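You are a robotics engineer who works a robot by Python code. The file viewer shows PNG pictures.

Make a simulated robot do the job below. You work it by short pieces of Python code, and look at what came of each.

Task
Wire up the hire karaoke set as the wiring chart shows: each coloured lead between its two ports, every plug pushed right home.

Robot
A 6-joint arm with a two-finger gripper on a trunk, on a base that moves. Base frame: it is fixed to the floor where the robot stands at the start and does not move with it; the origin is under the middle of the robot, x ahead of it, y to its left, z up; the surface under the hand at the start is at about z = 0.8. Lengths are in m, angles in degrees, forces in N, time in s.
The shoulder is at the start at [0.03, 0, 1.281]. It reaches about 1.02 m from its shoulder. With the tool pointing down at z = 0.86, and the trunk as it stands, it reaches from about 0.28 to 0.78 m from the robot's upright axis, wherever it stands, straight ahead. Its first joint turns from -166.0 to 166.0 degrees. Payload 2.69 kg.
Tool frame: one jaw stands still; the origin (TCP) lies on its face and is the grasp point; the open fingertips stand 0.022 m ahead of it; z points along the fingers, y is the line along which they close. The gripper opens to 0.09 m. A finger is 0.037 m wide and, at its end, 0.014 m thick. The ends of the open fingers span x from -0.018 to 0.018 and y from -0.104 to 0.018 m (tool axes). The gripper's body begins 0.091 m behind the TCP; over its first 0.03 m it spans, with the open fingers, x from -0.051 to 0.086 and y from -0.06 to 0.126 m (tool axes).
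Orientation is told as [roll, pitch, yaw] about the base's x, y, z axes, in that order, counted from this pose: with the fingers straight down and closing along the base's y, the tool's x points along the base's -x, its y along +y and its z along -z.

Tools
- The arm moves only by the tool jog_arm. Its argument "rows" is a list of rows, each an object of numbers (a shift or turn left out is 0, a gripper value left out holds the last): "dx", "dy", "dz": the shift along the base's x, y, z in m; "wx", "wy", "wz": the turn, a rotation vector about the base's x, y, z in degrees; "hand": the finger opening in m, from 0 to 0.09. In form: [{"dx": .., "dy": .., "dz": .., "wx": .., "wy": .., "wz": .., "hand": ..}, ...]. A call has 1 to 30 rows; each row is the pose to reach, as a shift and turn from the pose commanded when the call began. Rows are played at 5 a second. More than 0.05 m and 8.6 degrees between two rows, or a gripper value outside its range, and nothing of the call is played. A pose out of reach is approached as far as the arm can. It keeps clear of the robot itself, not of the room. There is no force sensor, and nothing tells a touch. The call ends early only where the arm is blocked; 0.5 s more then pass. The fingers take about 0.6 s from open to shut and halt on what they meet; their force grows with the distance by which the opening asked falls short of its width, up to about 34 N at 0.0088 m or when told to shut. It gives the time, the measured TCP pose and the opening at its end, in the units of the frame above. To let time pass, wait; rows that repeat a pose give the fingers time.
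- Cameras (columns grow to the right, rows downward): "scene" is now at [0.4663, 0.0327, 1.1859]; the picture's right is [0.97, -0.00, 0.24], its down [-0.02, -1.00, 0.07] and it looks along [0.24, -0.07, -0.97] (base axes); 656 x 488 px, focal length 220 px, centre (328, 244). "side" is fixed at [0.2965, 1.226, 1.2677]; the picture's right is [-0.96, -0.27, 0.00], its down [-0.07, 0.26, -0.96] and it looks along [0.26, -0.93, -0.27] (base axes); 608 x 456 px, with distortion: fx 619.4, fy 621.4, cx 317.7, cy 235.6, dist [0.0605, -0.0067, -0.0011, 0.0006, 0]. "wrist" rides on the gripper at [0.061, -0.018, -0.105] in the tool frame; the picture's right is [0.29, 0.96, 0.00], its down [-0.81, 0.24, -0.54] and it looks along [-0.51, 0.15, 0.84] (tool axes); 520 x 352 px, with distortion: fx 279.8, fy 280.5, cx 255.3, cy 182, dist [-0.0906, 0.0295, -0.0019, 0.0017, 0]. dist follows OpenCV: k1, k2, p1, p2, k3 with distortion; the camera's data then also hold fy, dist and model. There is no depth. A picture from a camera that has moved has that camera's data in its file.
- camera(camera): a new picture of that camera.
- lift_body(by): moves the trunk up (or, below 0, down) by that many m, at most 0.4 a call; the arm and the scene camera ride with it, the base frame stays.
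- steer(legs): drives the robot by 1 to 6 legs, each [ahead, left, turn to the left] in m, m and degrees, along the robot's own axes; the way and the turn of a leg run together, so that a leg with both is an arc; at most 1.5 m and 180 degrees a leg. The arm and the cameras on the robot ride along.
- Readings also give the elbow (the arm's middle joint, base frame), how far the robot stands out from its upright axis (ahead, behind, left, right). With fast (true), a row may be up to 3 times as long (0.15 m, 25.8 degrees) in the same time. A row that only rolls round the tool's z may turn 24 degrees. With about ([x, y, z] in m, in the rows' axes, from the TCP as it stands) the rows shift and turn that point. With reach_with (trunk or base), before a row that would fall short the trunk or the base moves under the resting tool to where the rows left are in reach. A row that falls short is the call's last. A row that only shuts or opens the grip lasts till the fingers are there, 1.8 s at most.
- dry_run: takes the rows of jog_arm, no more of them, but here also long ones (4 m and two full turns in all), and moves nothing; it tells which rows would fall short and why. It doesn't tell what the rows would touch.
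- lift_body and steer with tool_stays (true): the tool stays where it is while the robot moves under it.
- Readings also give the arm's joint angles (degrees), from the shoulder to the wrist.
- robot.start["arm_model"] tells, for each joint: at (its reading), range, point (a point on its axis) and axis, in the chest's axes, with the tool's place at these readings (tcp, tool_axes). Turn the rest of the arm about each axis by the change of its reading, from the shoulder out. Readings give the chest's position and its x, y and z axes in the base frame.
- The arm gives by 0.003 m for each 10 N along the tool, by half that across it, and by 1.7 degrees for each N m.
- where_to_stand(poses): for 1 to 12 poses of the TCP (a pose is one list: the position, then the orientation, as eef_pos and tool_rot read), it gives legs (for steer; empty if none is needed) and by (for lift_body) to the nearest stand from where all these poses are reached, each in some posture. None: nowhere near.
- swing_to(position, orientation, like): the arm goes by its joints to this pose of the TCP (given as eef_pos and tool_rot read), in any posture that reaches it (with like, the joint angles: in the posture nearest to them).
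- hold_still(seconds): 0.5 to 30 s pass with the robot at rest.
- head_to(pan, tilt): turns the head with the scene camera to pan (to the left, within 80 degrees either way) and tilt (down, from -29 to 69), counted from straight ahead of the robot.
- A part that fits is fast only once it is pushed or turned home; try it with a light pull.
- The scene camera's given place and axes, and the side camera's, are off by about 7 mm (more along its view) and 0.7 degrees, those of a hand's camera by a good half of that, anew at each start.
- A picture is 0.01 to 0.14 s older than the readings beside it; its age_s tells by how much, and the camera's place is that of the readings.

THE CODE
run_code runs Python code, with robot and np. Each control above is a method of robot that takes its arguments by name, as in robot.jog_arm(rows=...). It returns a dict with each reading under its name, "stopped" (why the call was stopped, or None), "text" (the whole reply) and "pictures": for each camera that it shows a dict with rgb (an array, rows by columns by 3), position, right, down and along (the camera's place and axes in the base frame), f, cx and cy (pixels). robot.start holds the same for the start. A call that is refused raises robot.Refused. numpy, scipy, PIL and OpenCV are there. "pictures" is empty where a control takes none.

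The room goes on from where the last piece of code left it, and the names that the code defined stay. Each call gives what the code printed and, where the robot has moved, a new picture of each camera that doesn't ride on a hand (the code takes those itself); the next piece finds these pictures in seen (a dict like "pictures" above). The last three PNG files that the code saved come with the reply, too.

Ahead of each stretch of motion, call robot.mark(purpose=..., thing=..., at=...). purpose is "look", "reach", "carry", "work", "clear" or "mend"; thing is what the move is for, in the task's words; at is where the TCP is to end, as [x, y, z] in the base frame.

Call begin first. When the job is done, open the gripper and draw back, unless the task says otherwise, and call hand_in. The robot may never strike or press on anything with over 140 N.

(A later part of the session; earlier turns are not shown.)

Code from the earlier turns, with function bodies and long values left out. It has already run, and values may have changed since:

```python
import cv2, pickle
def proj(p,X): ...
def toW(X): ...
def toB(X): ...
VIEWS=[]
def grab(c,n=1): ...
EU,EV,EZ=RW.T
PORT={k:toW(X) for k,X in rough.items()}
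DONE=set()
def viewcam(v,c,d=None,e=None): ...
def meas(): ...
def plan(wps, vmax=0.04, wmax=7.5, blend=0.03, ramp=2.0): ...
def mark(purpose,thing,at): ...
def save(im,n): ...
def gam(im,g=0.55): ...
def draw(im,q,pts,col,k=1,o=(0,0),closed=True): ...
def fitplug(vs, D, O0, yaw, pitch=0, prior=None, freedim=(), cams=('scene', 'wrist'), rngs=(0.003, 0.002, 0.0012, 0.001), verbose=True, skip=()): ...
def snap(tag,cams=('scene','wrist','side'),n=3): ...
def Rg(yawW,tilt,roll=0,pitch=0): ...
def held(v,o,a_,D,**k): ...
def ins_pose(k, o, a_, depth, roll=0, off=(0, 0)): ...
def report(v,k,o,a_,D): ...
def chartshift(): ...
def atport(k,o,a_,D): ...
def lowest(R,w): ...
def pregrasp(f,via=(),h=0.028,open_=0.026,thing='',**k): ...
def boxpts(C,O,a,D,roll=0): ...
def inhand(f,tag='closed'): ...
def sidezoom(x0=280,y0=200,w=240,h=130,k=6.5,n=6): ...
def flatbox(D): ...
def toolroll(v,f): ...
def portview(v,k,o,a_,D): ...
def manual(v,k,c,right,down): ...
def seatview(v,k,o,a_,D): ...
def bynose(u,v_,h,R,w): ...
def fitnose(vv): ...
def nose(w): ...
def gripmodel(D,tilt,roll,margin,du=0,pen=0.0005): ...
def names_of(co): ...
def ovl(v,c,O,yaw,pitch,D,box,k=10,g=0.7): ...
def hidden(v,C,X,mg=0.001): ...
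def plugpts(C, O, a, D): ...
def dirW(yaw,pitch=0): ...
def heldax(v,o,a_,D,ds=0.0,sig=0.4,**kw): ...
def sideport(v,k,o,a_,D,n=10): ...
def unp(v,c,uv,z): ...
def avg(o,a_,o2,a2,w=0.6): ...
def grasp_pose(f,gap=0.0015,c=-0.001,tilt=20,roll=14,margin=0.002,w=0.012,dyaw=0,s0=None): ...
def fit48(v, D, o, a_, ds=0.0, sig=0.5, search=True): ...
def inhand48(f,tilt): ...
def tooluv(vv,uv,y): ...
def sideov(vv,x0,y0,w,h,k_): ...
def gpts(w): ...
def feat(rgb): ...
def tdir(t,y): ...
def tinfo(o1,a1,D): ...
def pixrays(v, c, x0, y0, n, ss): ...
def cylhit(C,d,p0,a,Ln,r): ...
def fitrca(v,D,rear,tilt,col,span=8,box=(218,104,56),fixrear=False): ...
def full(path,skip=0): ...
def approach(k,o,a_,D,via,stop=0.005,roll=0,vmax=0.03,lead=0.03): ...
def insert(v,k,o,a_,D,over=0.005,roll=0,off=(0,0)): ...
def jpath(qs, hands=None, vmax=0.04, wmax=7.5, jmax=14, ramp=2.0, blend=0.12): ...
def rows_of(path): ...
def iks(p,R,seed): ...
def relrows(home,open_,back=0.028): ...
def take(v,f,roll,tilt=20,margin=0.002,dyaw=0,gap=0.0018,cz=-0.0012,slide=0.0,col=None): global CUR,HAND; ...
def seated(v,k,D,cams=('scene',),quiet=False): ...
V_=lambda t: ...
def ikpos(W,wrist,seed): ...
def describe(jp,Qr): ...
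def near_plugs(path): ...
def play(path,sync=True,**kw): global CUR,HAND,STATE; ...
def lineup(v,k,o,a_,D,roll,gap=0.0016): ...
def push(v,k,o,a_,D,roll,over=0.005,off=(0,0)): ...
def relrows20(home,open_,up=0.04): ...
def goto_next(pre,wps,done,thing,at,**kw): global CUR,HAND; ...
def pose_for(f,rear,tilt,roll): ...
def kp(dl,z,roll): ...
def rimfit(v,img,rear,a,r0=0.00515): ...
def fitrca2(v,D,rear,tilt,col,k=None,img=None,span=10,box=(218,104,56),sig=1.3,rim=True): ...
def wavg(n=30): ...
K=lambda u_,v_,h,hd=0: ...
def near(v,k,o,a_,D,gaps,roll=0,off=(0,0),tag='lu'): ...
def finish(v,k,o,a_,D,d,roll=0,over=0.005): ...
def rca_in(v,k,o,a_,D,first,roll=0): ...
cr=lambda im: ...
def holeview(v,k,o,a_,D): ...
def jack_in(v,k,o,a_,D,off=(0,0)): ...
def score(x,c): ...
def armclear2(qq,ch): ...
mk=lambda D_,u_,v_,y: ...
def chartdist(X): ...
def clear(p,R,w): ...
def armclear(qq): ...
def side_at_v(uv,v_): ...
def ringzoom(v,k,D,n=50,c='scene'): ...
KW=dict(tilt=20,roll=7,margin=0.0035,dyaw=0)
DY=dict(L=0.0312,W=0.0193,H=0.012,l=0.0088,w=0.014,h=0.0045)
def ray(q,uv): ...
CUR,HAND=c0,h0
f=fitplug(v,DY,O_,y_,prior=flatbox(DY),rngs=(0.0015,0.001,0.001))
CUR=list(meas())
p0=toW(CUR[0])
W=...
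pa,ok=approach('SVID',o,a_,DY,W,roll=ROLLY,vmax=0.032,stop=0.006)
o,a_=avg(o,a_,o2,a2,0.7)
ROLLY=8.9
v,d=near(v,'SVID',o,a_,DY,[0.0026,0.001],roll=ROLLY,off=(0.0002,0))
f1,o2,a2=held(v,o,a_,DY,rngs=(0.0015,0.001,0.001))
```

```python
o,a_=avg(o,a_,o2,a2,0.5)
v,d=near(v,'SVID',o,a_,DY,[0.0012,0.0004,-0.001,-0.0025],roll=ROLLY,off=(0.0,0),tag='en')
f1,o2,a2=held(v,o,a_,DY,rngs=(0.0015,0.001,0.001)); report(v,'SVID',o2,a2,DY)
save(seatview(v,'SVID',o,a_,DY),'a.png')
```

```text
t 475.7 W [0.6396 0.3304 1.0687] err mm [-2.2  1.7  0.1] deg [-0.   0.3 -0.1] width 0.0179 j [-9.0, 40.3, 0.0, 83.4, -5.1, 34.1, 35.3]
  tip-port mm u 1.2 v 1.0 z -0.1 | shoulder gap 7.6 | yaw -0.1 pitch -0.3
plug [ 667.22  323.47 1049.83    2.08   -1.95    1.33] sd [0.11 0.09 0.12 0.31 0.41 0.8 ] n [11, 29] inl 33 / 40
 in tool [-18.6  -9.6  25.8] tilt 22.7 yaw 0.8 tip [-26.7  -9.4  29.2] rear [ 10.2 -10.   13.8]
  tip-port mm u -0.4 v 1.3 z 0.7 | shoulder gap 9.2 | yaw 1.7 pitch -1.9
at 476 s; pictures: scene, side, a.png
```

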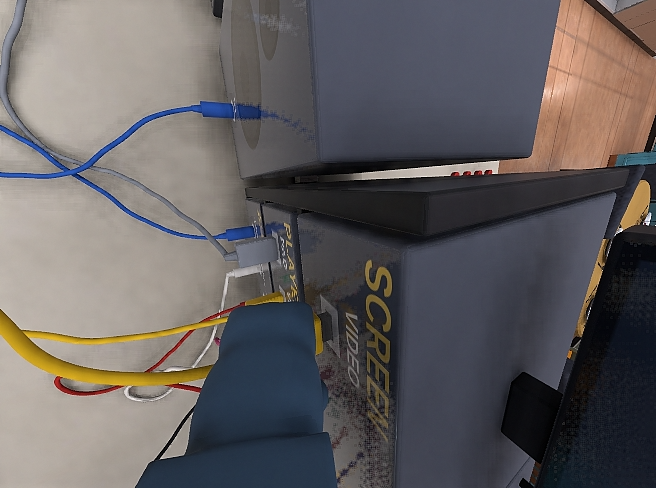

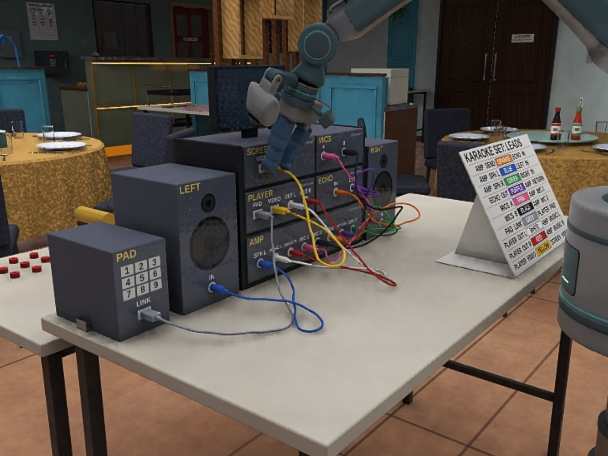

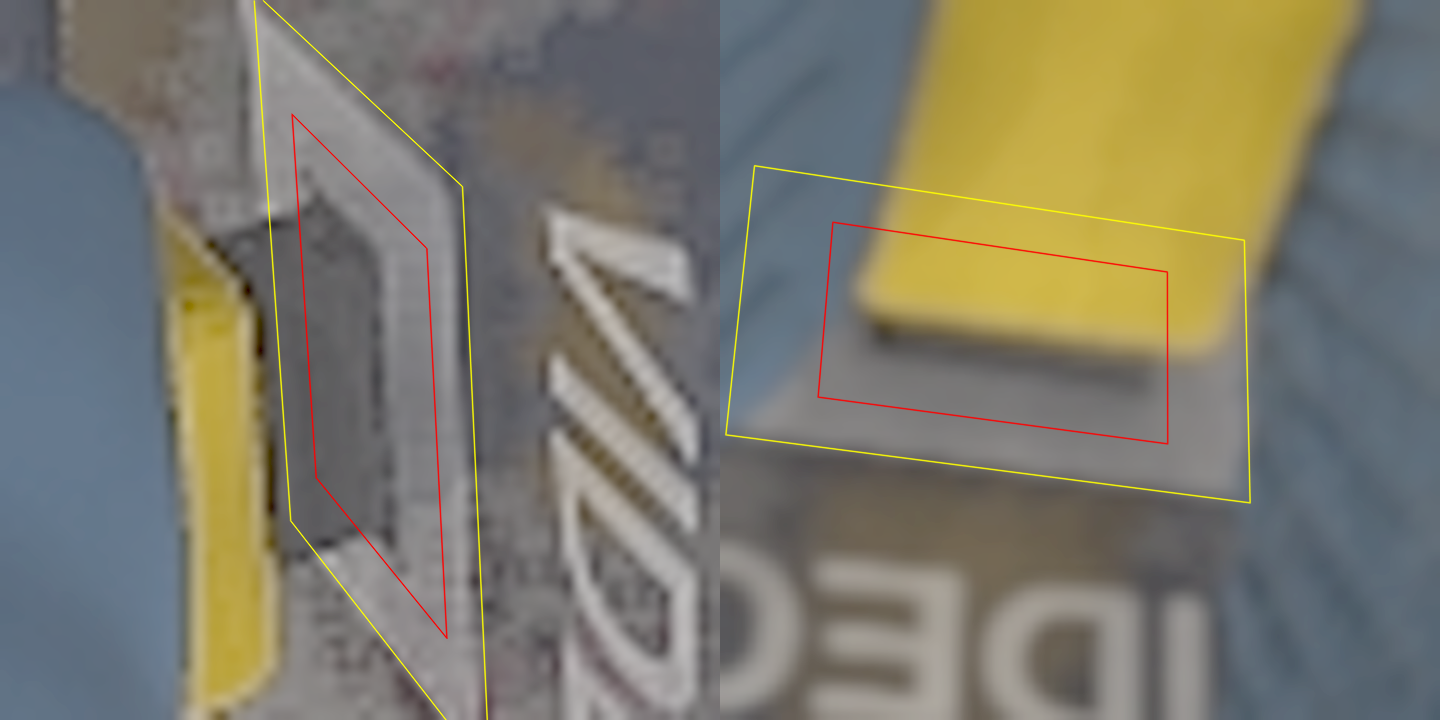

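```python
v,d,HOME=finish(v,'SVID',o,a_,DY,d,roll=ROLLY)
save(seatview(v,'SVID',o,a_,DY),'a.png')
save(sideport(v,'SVID',o,a_,DY),'b.png')
```

```text
t 476.7 W [0.6486 0.3291 1.0697] err mm [-4.5  0.4  1.1] deg [-0.2  1.  -0.3] width 0.0179 j [-8.5, 41.7, 0.0, 80.8, -4.3, 35.9, 34.2]
  tip-port mm u 8.7 v 0.3 z 0.1 | shoulder gap 0.1 | yaw -0.2 pitch -0.9
Traceback (most recent call last):
  File "code244", line 3, in <module>
    save(sideport(v,'SVID',o,a_,DY),'b.png')
         ~~~~~~~~^^^^^^^^^^^^^^^^^^
  File "code84", line 12, in sideport
    cv2.circle(im,tuple(((proj(qq,v['pos']+v['e'][:3]+v['R']@(o+a_*s_))[0]-[x0,y0]+.5)*14).round().astype(int)),3,col,1)
                                           ~^^^^^
KeyError: 'e'
at 477 s; pictures: scene, side, a.png
```

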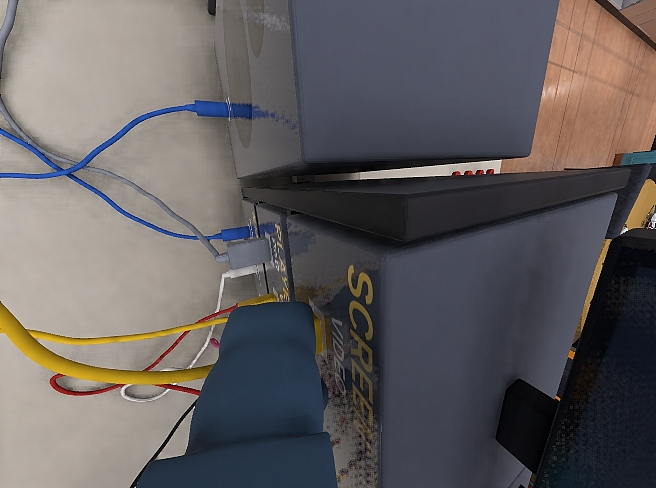

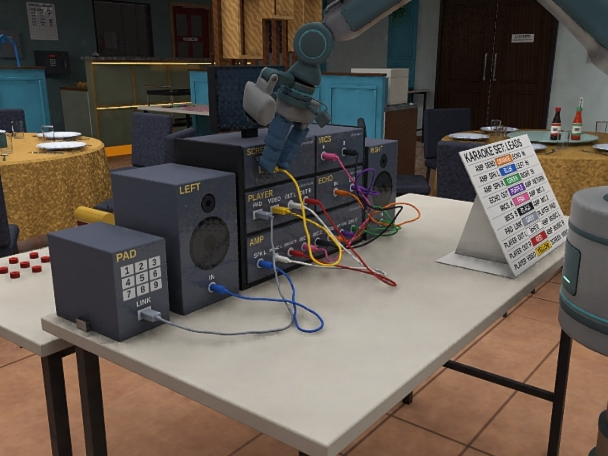

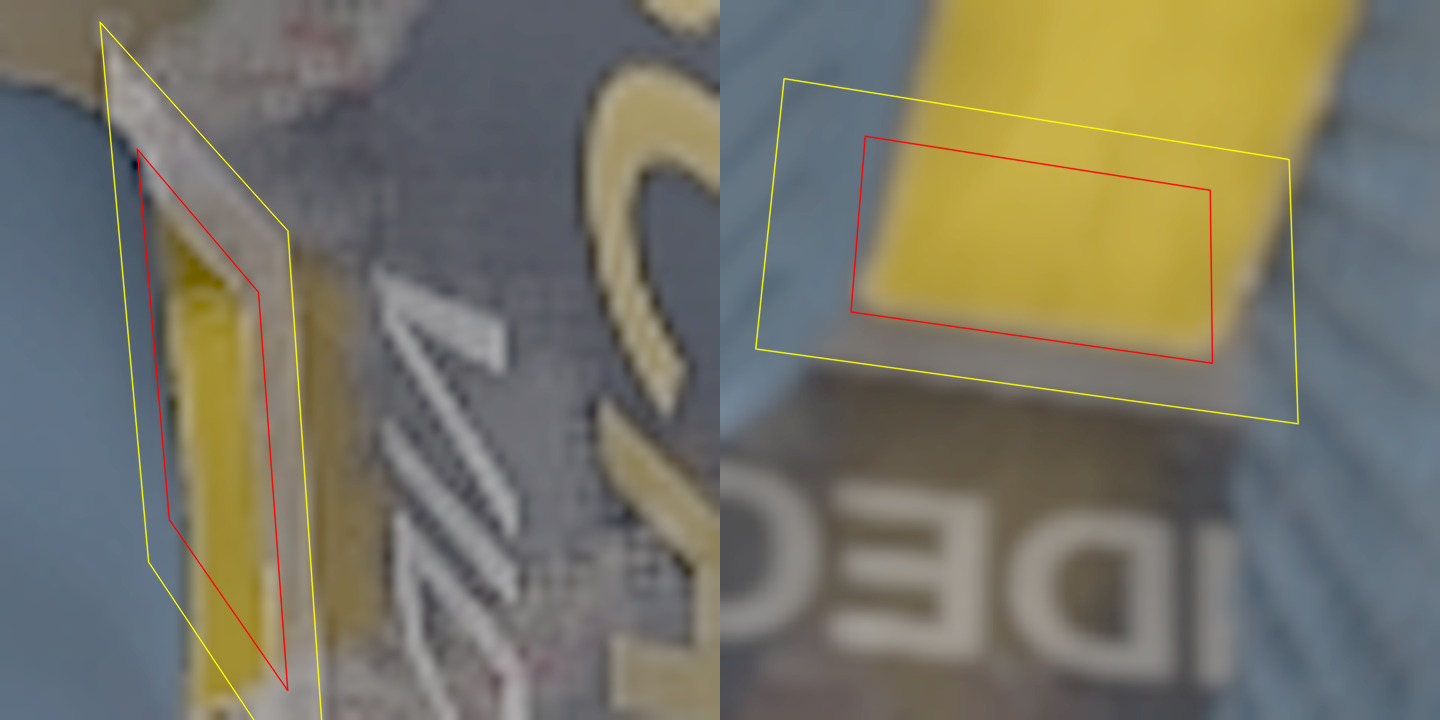

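```python
q=viewcam(v,'scene'); off=(q['position']-v['pos'])@v['R']; axs={k:q[k]@v['R'] for k in('right','down','along')}; print(off,axs)
def fake(p,R):
    qq=dict(q); qq['position']=p+R@off
    for k in axs: qq[k]=R@axs[k]
    return qq
for P_,t_,r_ in(((0.56,0.1,1.17),20,0),((0.53,0.1,1.15),20,0),((0.53,0.1,1.15),5,0),((0.56,0.12,1.17),0,0)):
    qq=fake(toB(P_),Rg(0,t_,r_)); print(P_,t_,toW(qq['position']).round(3),{k:tuple(proj(qq,toB(PORT[k]))[0].round().astype(int).tolist()) for k in PORT})
print({k:PORT[k].round(3).tolist() for k in PORT})
```

```text
[-0.013   0.0764 -0.0564] {'right': array([-0.9902,  0.0043, -0.1395]), 'down': array([ 0.0541, -0.9097, -0.4117]), 'along': array([-0.1287, -0.4152,  0.9006])}
(0.56, 0.1, 1.17) 20 [0.553 0.176 1.227] {'SPKL': (276, 9), 'MUSL': (279, 57), 'MUSR': (282, 99), 'MIC1': (285, 135), 'MIC2': (287, 168), 'SEND': (290, 197), 'RET': (292, 224), 'SPKR': (293, 247), 'PPAD': (308, -56), 'PVID': (310, 21), 'OUTL': (312, 85), 'OUTR': (313, 138), 'EIN': (315, 228), 'EOUT': (317, 269), 'SVID': (369, -117), 'MA': (353, 210), 'LIN': (260, -158), 'RIN': (296, 300), 'LINK': (233, -495), 'MB': (350, 278)}
(0.53, 0.1, 1.15) 20 [0.523 0.176 1.207] {'SPKL': (302, 8), 'MUSL': (304, 56), 'MUSR': (306, 98), 'MIC1': (307, 135), 'MIC2': (308, 168), 'SEND': (309, 198), 'RET': (310, 224), 'SPKR': (311, 248), 'PPAD': (347, -59), 'PVID': (345, 20), 'OUTL': (344, 85), 'OUTR': (343, 138), 'EIN': (340, 229), 'EOUT': (339, 271), 'SVID': (430, -123), 'MA': (390, 211), 'LIN': (292, -162), 'RIN': (311, 301), 'LINK': (278, -507), 'MB': (381, 280)}
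(0.53, 0.1, 1.15) 5 [0.538 0.176 1.207] {'SPKL': (370, 4), 'MUSL': (367, 54), 'MUSR': (365, 98), 'MIC1': (363, 136), 'MIC2': (361, 169), 'SEND': (359, 199), 'RET': (357, 226), 'SPKR': (356, 250), 'PPAD': (422, -76), 'PVID': (412, 10), 'OUTL': (404, 81), 'OUTR': (397, 138), 'EIN': (386, 234), 'EOUT': (381, 277), 'SVID': (530, -182), 'MA': (441, 220), 'LIN': (376, -169), 'RIN': (351, 304), 'LINK': (395, -529), 'MB': (424, 295)}
(0.56, 0.12, 1.17) 0 [0.573 0.196 1.226] {'SPKL': (365, 28), 'MUSL': (362, 74), 'MUSR': (360, 114), 'MIC1': (358, 149), 'MIC2': (357, 181), 'SEND': (355, 209), 'RET': (354, 235), 'SPKR': (353, 258), 'PPAD': (400, -36), 'PVID': (393, 40), 'OUTL': (387, 104), 'OUTR': (382, 156), 'EIN': (374, 245), 'EOUT': (370, 286), 'SVID': (470, -108), 'MA': (411, 238), 'LIN': (370, -130), 'RIN': (349, 308), 'LINK': (385, -444), 'MB': (399, 307)}
{'SPKL': [0.676, 0.338, 0.848], 'MUSL': [0.677, 0.288, 0.848], 'MUSR': [0.677, 0.237, 0.848], 'MIC1': [0.677, 0.187, 0.848], 'MIC2': [0.678, 0.137, 0.848], 'SEND': [0.678, 0.087, 0.848], 'RET': [0.678, 0.037, 0.848], 'SPKR': [0.679, -0.012, 0.848], 'PPAD': [0.676, 0.342, 0.956], 'PVID': [0.677, 0.289, 0.956], 'OUTL': [0.677, 0.235, 0.956], 'OUTR': [0.677, 0.182, 0.956], 'EIN': [0.678, 0.065, 0.956], 'EOUT': [0.679, -0.005, 0.956], 'SVID': [0.676, 0.322, 1.049], 'MA': [0.678, 0.115, 1.049], 'LIN': [0.675, 0.477, 0.836], 'RIN': [0.68, -0.153, 0.836], 'LINK': [0.674, 0.638, 0.836], 'MB': [0.678, 0.033, 1.049]}
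at 477 s; pictures: none, as the robot has not moved
```

```python
pre=relrows20(HOME,0.028)
wps=[(toB([0.59,0.325,1.14]),Rg(0,20,8),0.035),(toB([0.53,0.30,1.19]),Rg(0,18,5),0.05)]
c0,h0=list(CUR),HAND; CUR=[pre[-1][0],pre[-1][1]]; HAND=pre[-1][2]
rest=plan(wps,vmax=0.033,blend=0.018,ramp=1.5); CUR,HAND=c0,h0
ok=full(pre+rest,3); print(ok)
if ok:
    mark('clear','yellow plug',rest[-1][0]); play(pre+rest+[rest[-1]]); DONE.add('SVID')
    v=snap('final',n=6)
    sd_=grab('side',12)['rgb']
    save(cv2.resize(gam(sd_[130:345,125:425],0.7),None,fx=5,fy=5,interpolation=cv2.INTER_CUBIC),'a.png')
    save(cv2.resize(gam(v['pics']['scene']['rgb'][:,150:500],0.6),None,fx=3,fy=3,interpolation=cv2.INTER_CUBIC),'b.png')
    save(cv2.resize(gam(v['pics']['wrist']['rgb'],0.7),None,fx=2.5,fy=2.5,interpolation=cv2.INTER_CUBIC),'c.png')
```

```text
OK rows 11 err 0.0000 min [-13.  21.  81.  -9.  34.  34.] max [-8. 42. 95. -4. 46. 41.] step [1. 4. 2. 1. 2. 2.]
  clear of panel, chart (mm) [ 12 256] at rows [0 7] of 8
  arm clear of chart, cabinets [337 166] at [1 1]
True
t 480.1 W [0.5328 0.3016 1.1902] err mm [2.8 1.6 0.2] deg [ 0.1 -0.2  0.1] width 0.05 j [-13.4, 20.8, 0.0, 95.4, -9.0, 46.2, 41.3]
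at 480 s; pictures: scene, side, a.png, b.png, c.png
```

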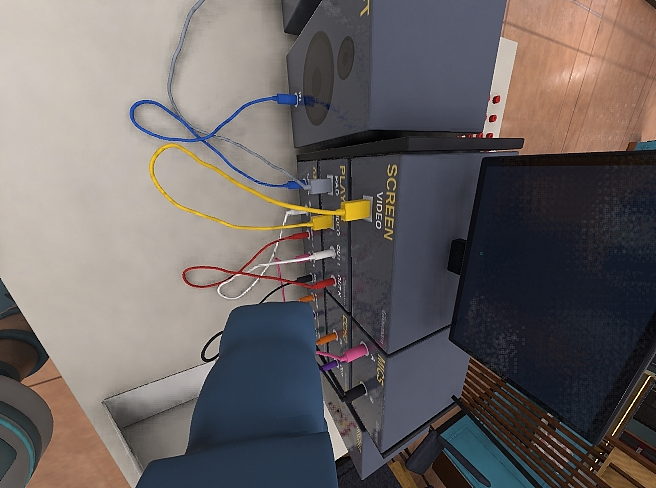

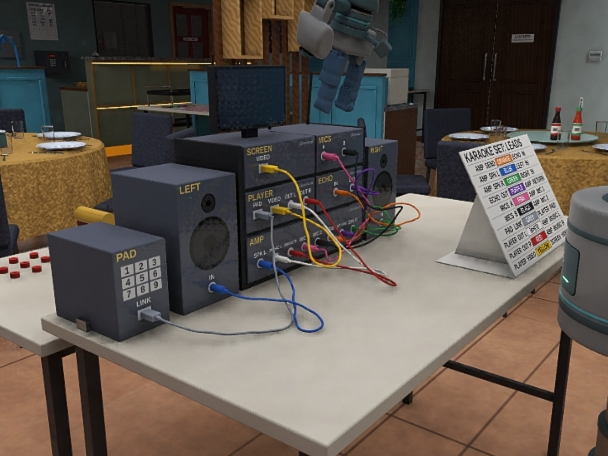

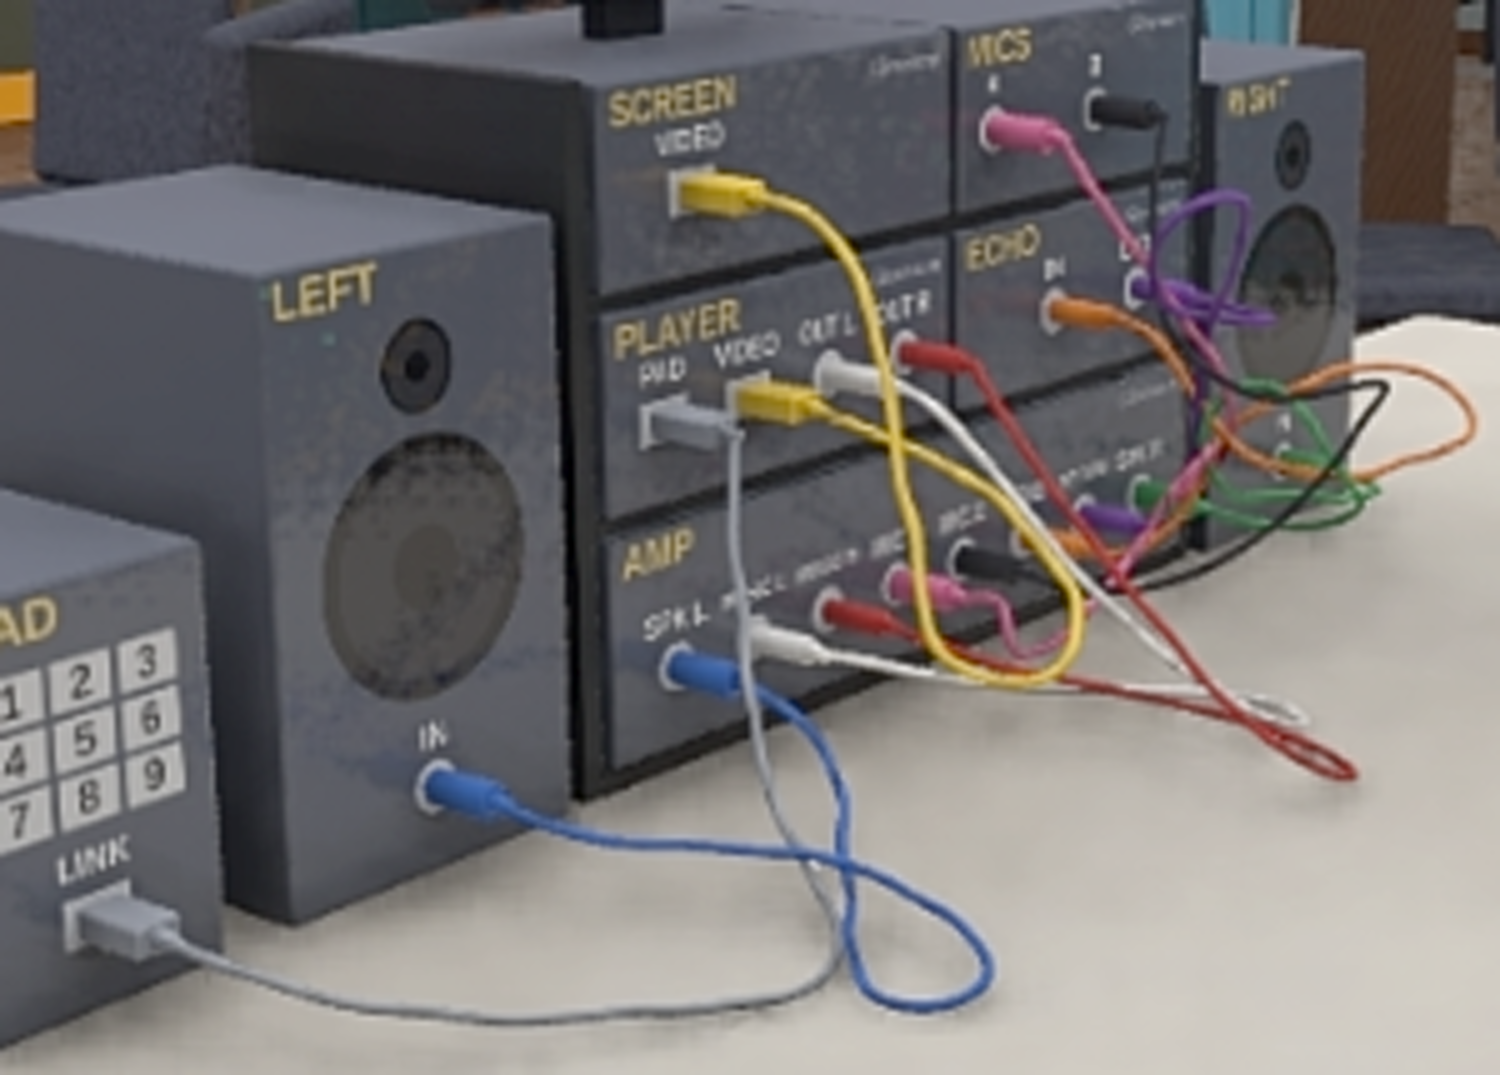

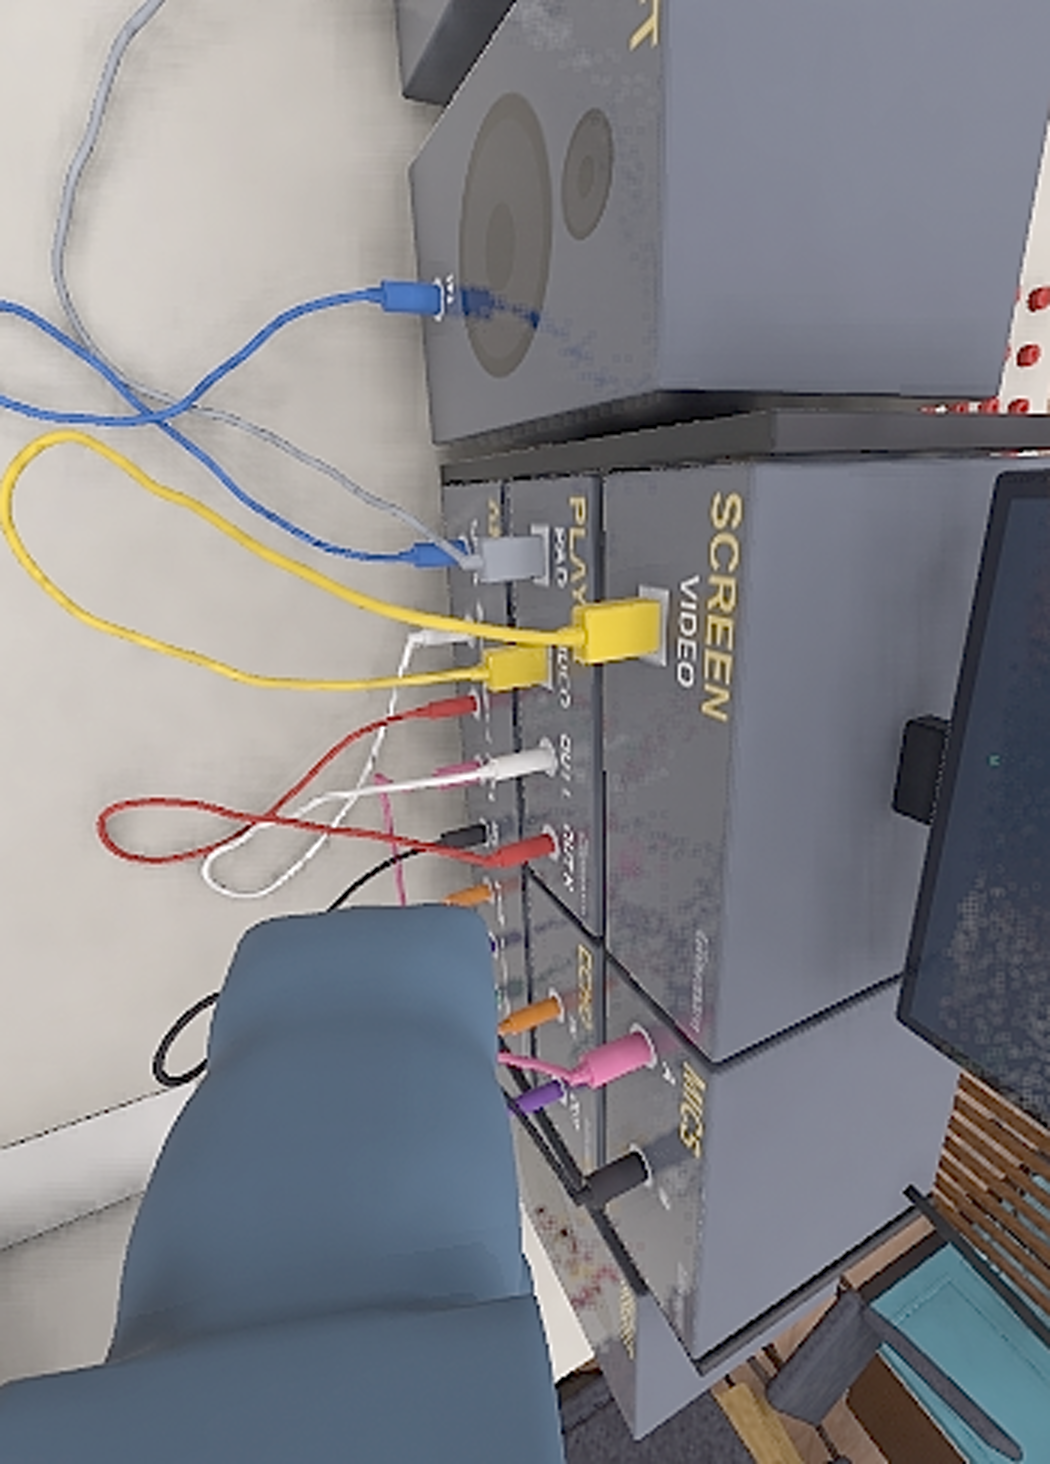

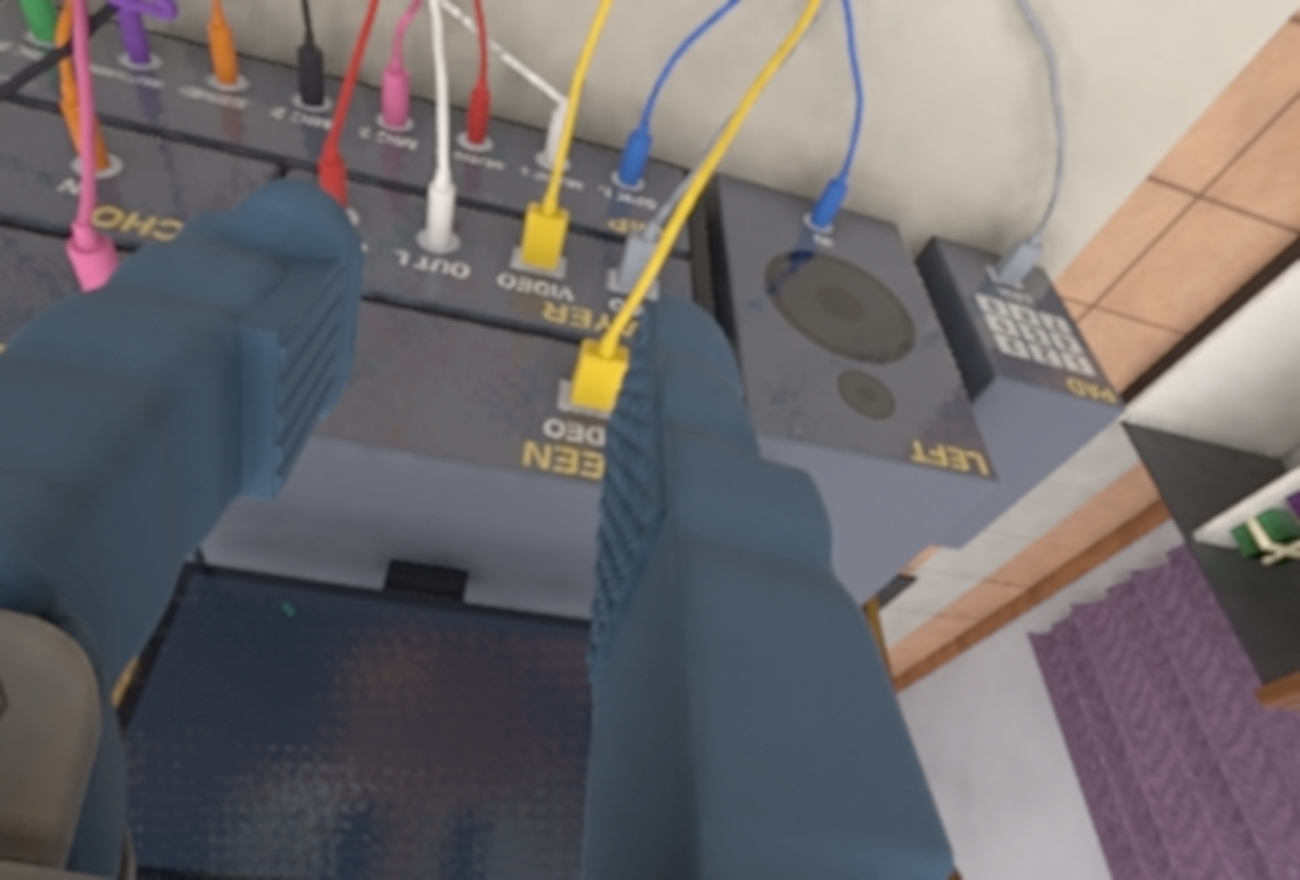

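```python
tags=[vv.get('tag') for vv in VIEWS]; print(len(VIEWS),list(VIEWS[-1].keys()))
qs=viewcam(v,'side'); now=grab('side',16)['rgb']
def crop(im,k):
    c=proj(qs,toB(PORT[k]))[0]; M=np.float32([[7,0,-7*(c[0]-9)],[0,7,-7*(c[1]-9)]]); return gam(cv2.warpAffine(im,M,(230,140),flags=cv2.INTER_CUBIC),0.65)
cols=[]
for k in PORT:
    idx=[i for i,t in enumerate(tags) if t and t.startswith('in'+k)]
    i=idx[-1] if idx else None
    js=[j for j in range(i+1,len(VIEWS)) if 'side' in VIEWS[j]['pics']] if i is not None else []
    j=js[0] if js else len(VIEWS)-1
    a=np.ascontiguousarray(crop(VIEWS[j]['pics']['side']['rgb'],k)); cv2.putText(a,'%s %s'%(k,j),(3,14),0,0.5,(255,255,255),1)
    cols.append(np.vstack([a,crop(now,k)]))
save(np.vstack([np.hstack(cols[i*7:i*7+7]+[np.zeros_like(cols[0])]*(7-len(cols[i*7:i*7+7]))) for i in range(3)]),'a.png')
save(cv2.resize(gam(now[130:290,450:580],0.8),None,fx=7,fy=7,interpolation=cv2.INTER_CUBIC),'b.png')
save(cv2.resize(gam(now[195:250,350:425],0.6),None,fx=16,fy=16,interpolation=cv2.INTER_CUBIC),'c.png')
print(chartshift())
print([(i,t) for i,t in enumerate(tags) if t and 'RIN' in t])
```

```text
165 ['tag', 'pos', 'R', 'width', 'pics', 'obs', 'raw']
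chart shift px [0.01 0.  ]
None
[]
at 480 s; pictures: a.png, b.png, c.png
```

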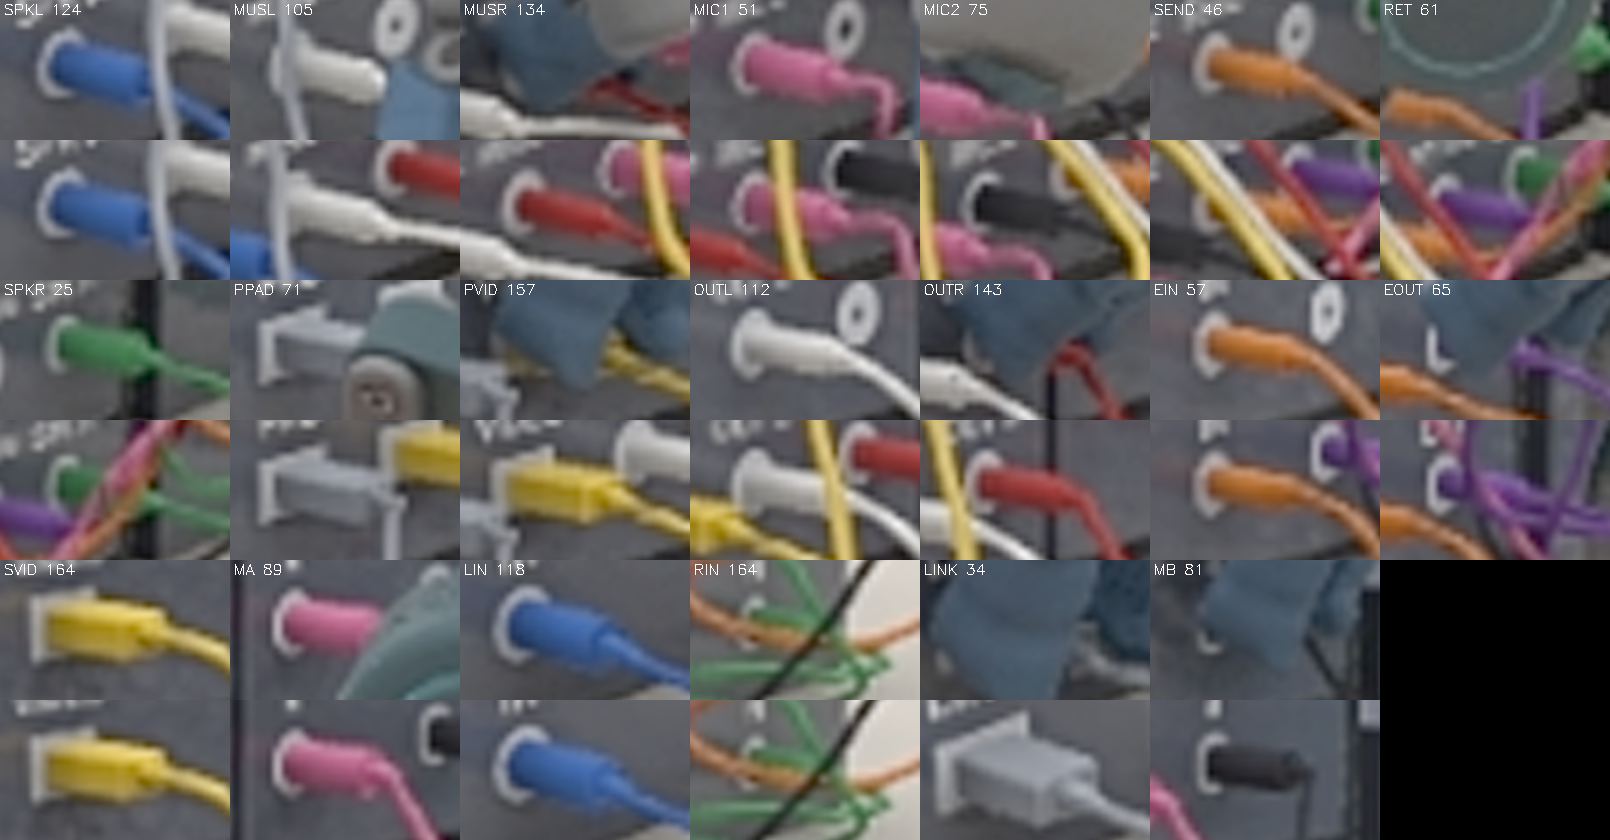

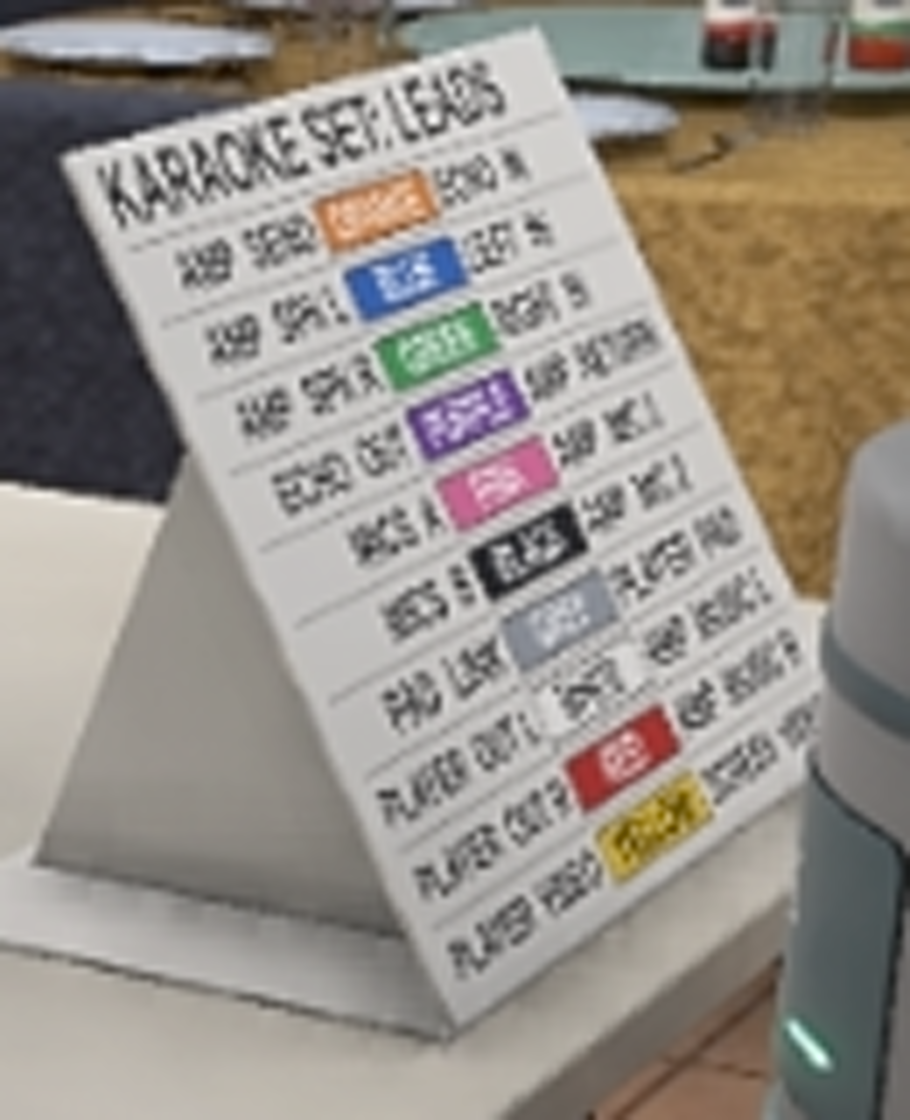

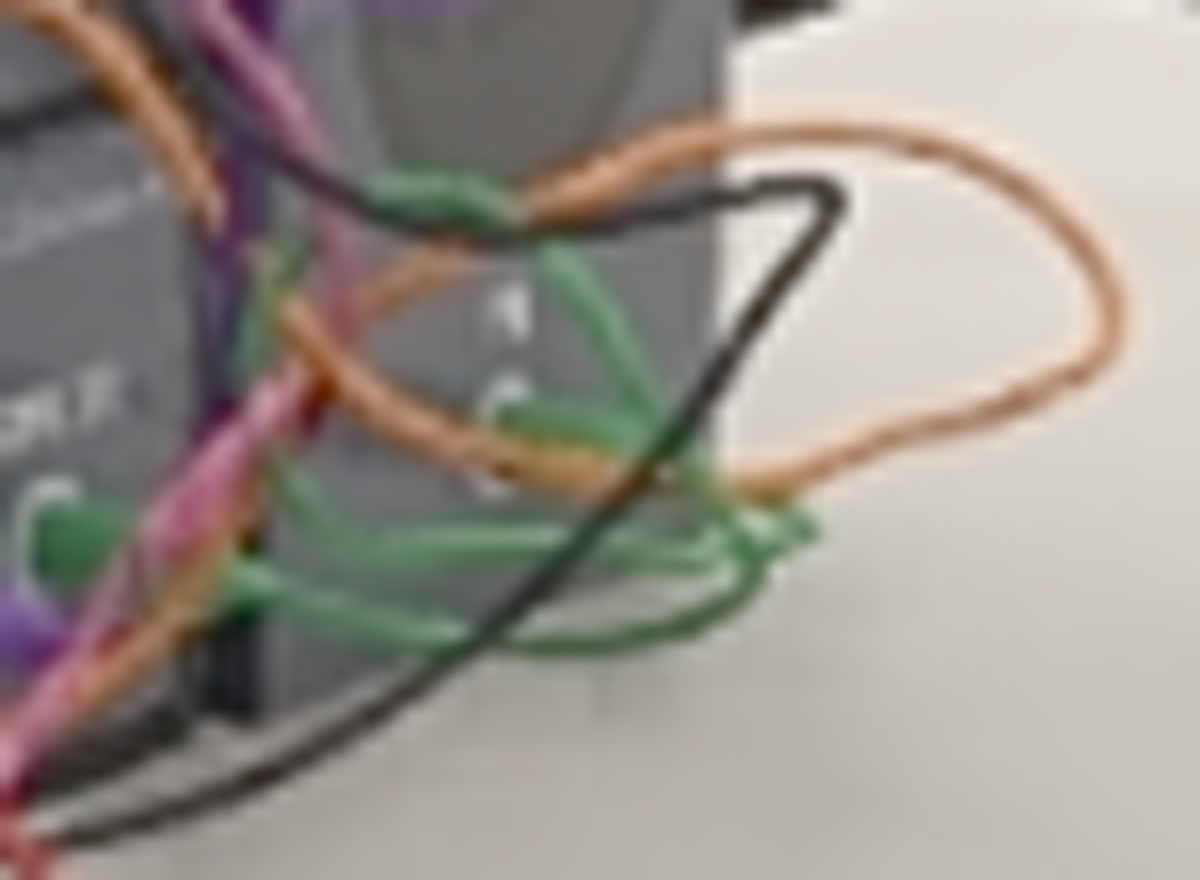

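```python
ims=[]
for k in('SVID','PVID'):
    g=fitplug(v,dict(DY,l=0.0001),PORT[k]-[0.0003,0,0],0.4,0,cams=('scene','wrist'),rngs=(0.002,0.0015,0.001),prior=lambda x:[(x[2]-PORT[k][2]*1e3)/0.1,x[4]/0.7,x[5]/1.0],skip=(2,3,4),verbose=False)
    print(k,'gap mm %.1f'%((PORT[k][0]-g['O'][0])*1e3),((g['O']-PORT[k])*1e3).round(1),g['sd'][:3].round(2)); ims.append(g['im'])
save(np.vstack(ims),'a.png')
vy=[vv for vv in VIEWS if vv['tag']=='y1'][-1]
save(cv2.resize(gam(vy['pics']['scene']['rgb'][368:488,410:656],0.6),None,fx=6,fy=6,interpolation=cv2.INTER_CUBIC),'b.png')
save(cv2.resize(gam(v['pics']['scene']['rgb'][165:410,270:400],0.6),None,fx=6,fy=6,interpolation=cv2.INTER_CUBIC),'c.png')
```

```text
SVID gap mm 0.9 [-0.9  1.   0. ] [0.18 0.14 0.1 ]
PVID gap mm 1.3 [-1.3  0.1 -0. ] [0.19 0.17 0.1 ]
at 480 s; pictures: a.png, b.png, c.png
```

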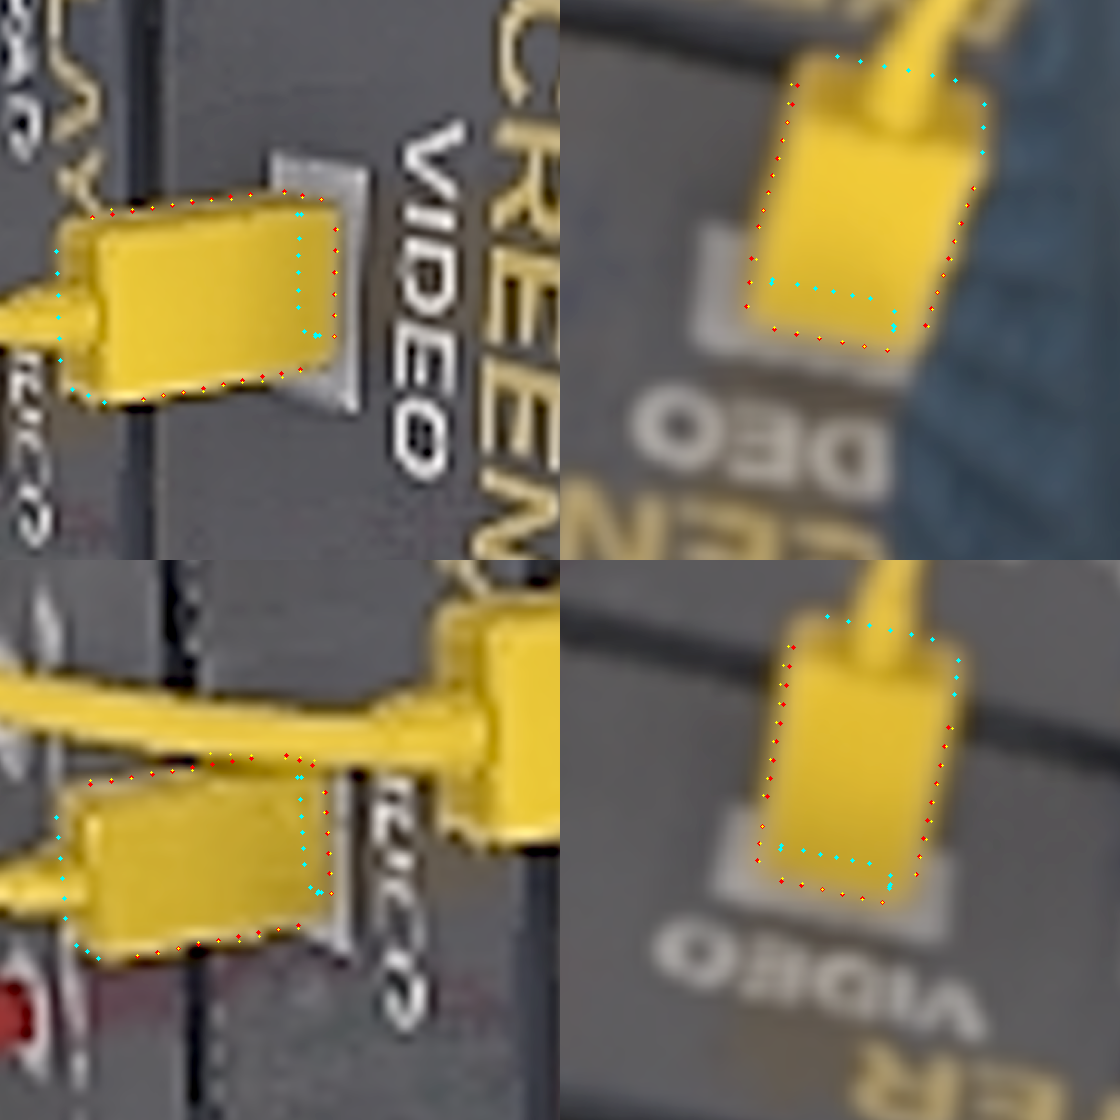

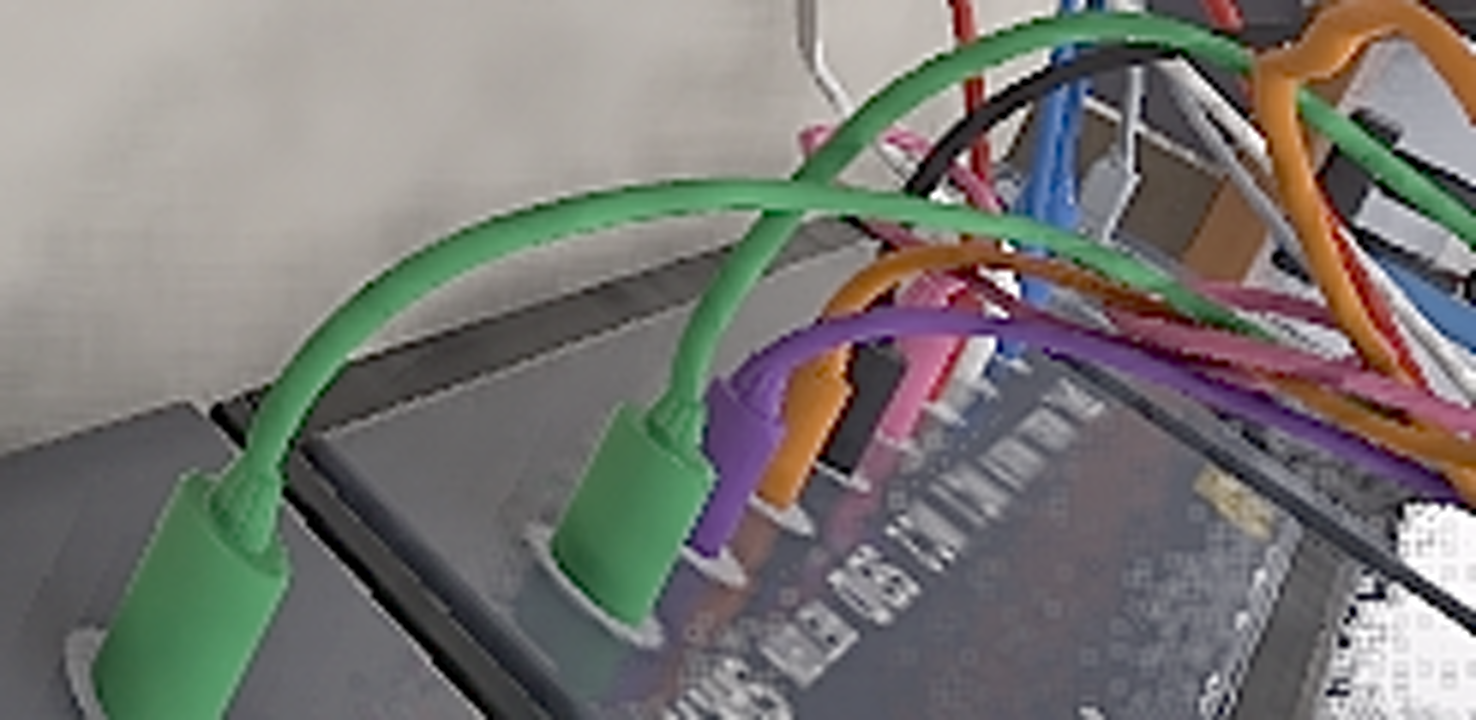

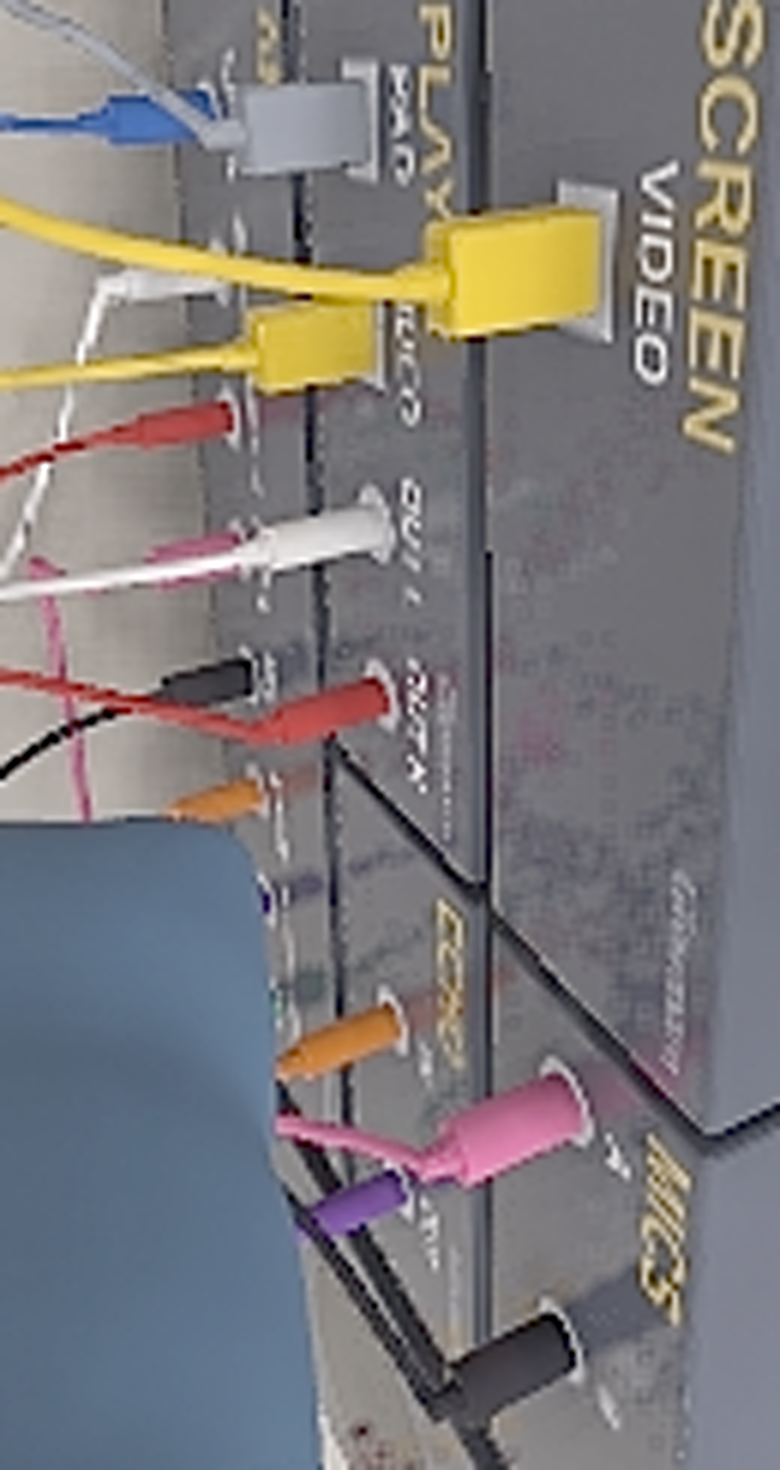

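```python
from scipy import ndimage as ndi
qc=viewcam(v,'scene'); S_=grab('scene',16)['rgb'].astype(float)
def prof(k,img,q,dv,hh=0.006):
    # walk along u at the height of the plug's top face; report where the colour changes, in mm from the model's place
    us=np.arange(-0.006,0.010,0.0001); P_=np.array([toB(PORT[k]+[u,dv,hh]) for u in us]); uv=proj(q,P_)
    C=np.stack([ndi.map_coordinates(img[...,c],[uv[:,1],uv[:,0]],order=3) for c in range(3)],1); return us,C
import PIL.ImageDraw as ID
for k in('SVID','PVID'):
    out=[]
    for dv in(-0.005,-0.002,0.002,0.005):
        us,C=prof(k,S_,qc,dv); ye=(C[:,0]+C[:,1])/2-C[:,2]; e1=us[np.argmin(np.gradient(ye))]
        # frame's top edge predicted along the same line
        Pf=proj(qc,toB(PORT[k]+[0,dv,0.0092]))[0]; uv=proj(qc,np.array([toB(PORT[k]+[u,dv,0.006]) for u in us])); uf=us[np.argmin(abs(uv[:,0]-Pf[0]))]
        b=C[:,2]; gb=np.gradient(b); m=(us>e1+0.0008)&(us<uf+0.002); e2=us[m][np.argmin(gb[m])]
        out.append((e1*1e3,(e2-uf)*1e3,(e2-uf-e1)*1e3))
    print(k,'plug edge, frame edge error, gap (mm)\n',np.round(out,1))
ims=[]
for k in('SVID','PVID','PPAD'):
    c=proj(qc,toB(PORT[k]))[0]; x0,y0=int(c[0])-20,int(c[1])-20; im=np.ascontiguousarray(gam(cv2.resize(S_[y0:y0+40,x0:x0+40].astype(np.uint8),(560,560),interpolation=cv2.INTER_CUBIC),0.7)); O=toB(PORT[k])
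    draw(im,qc,[O+EV*i*0.0143+EZ*j*0.0092 for i,j in((1,1),(1,-1),(-1,-1),(-1,1))],(0,255,255),14,(x0,y0))
    draw(im,qc,[O+EV*i*DY['W']/2+EZ*j*DY['H']/2 for i,j in((1,1),(1,-1),(-1,-1),(-1,1))],(255,0,0),14,(x0,y0)); ims.append(im)
save(np.hstack(ims),'a.png')
```

```text
SVID plug edge, frame edge error, gap (mm)
 [[-1.2 -0.3  0.9]
 [-1.3 -0.4  0.9]
 [-1.1 -0.5  0.6]
 [-1.2 -0.4  0.8]]
PVID plug edge, frame edge error, gap (mm)
 [[-1.5 -0.6  0.9]
 [-1.8 -0.6  1.2]
 [-1.9 -0.2  1.7]
 [-2.  -0.2  1.8]]
at 480 s; pictures: a.png
```

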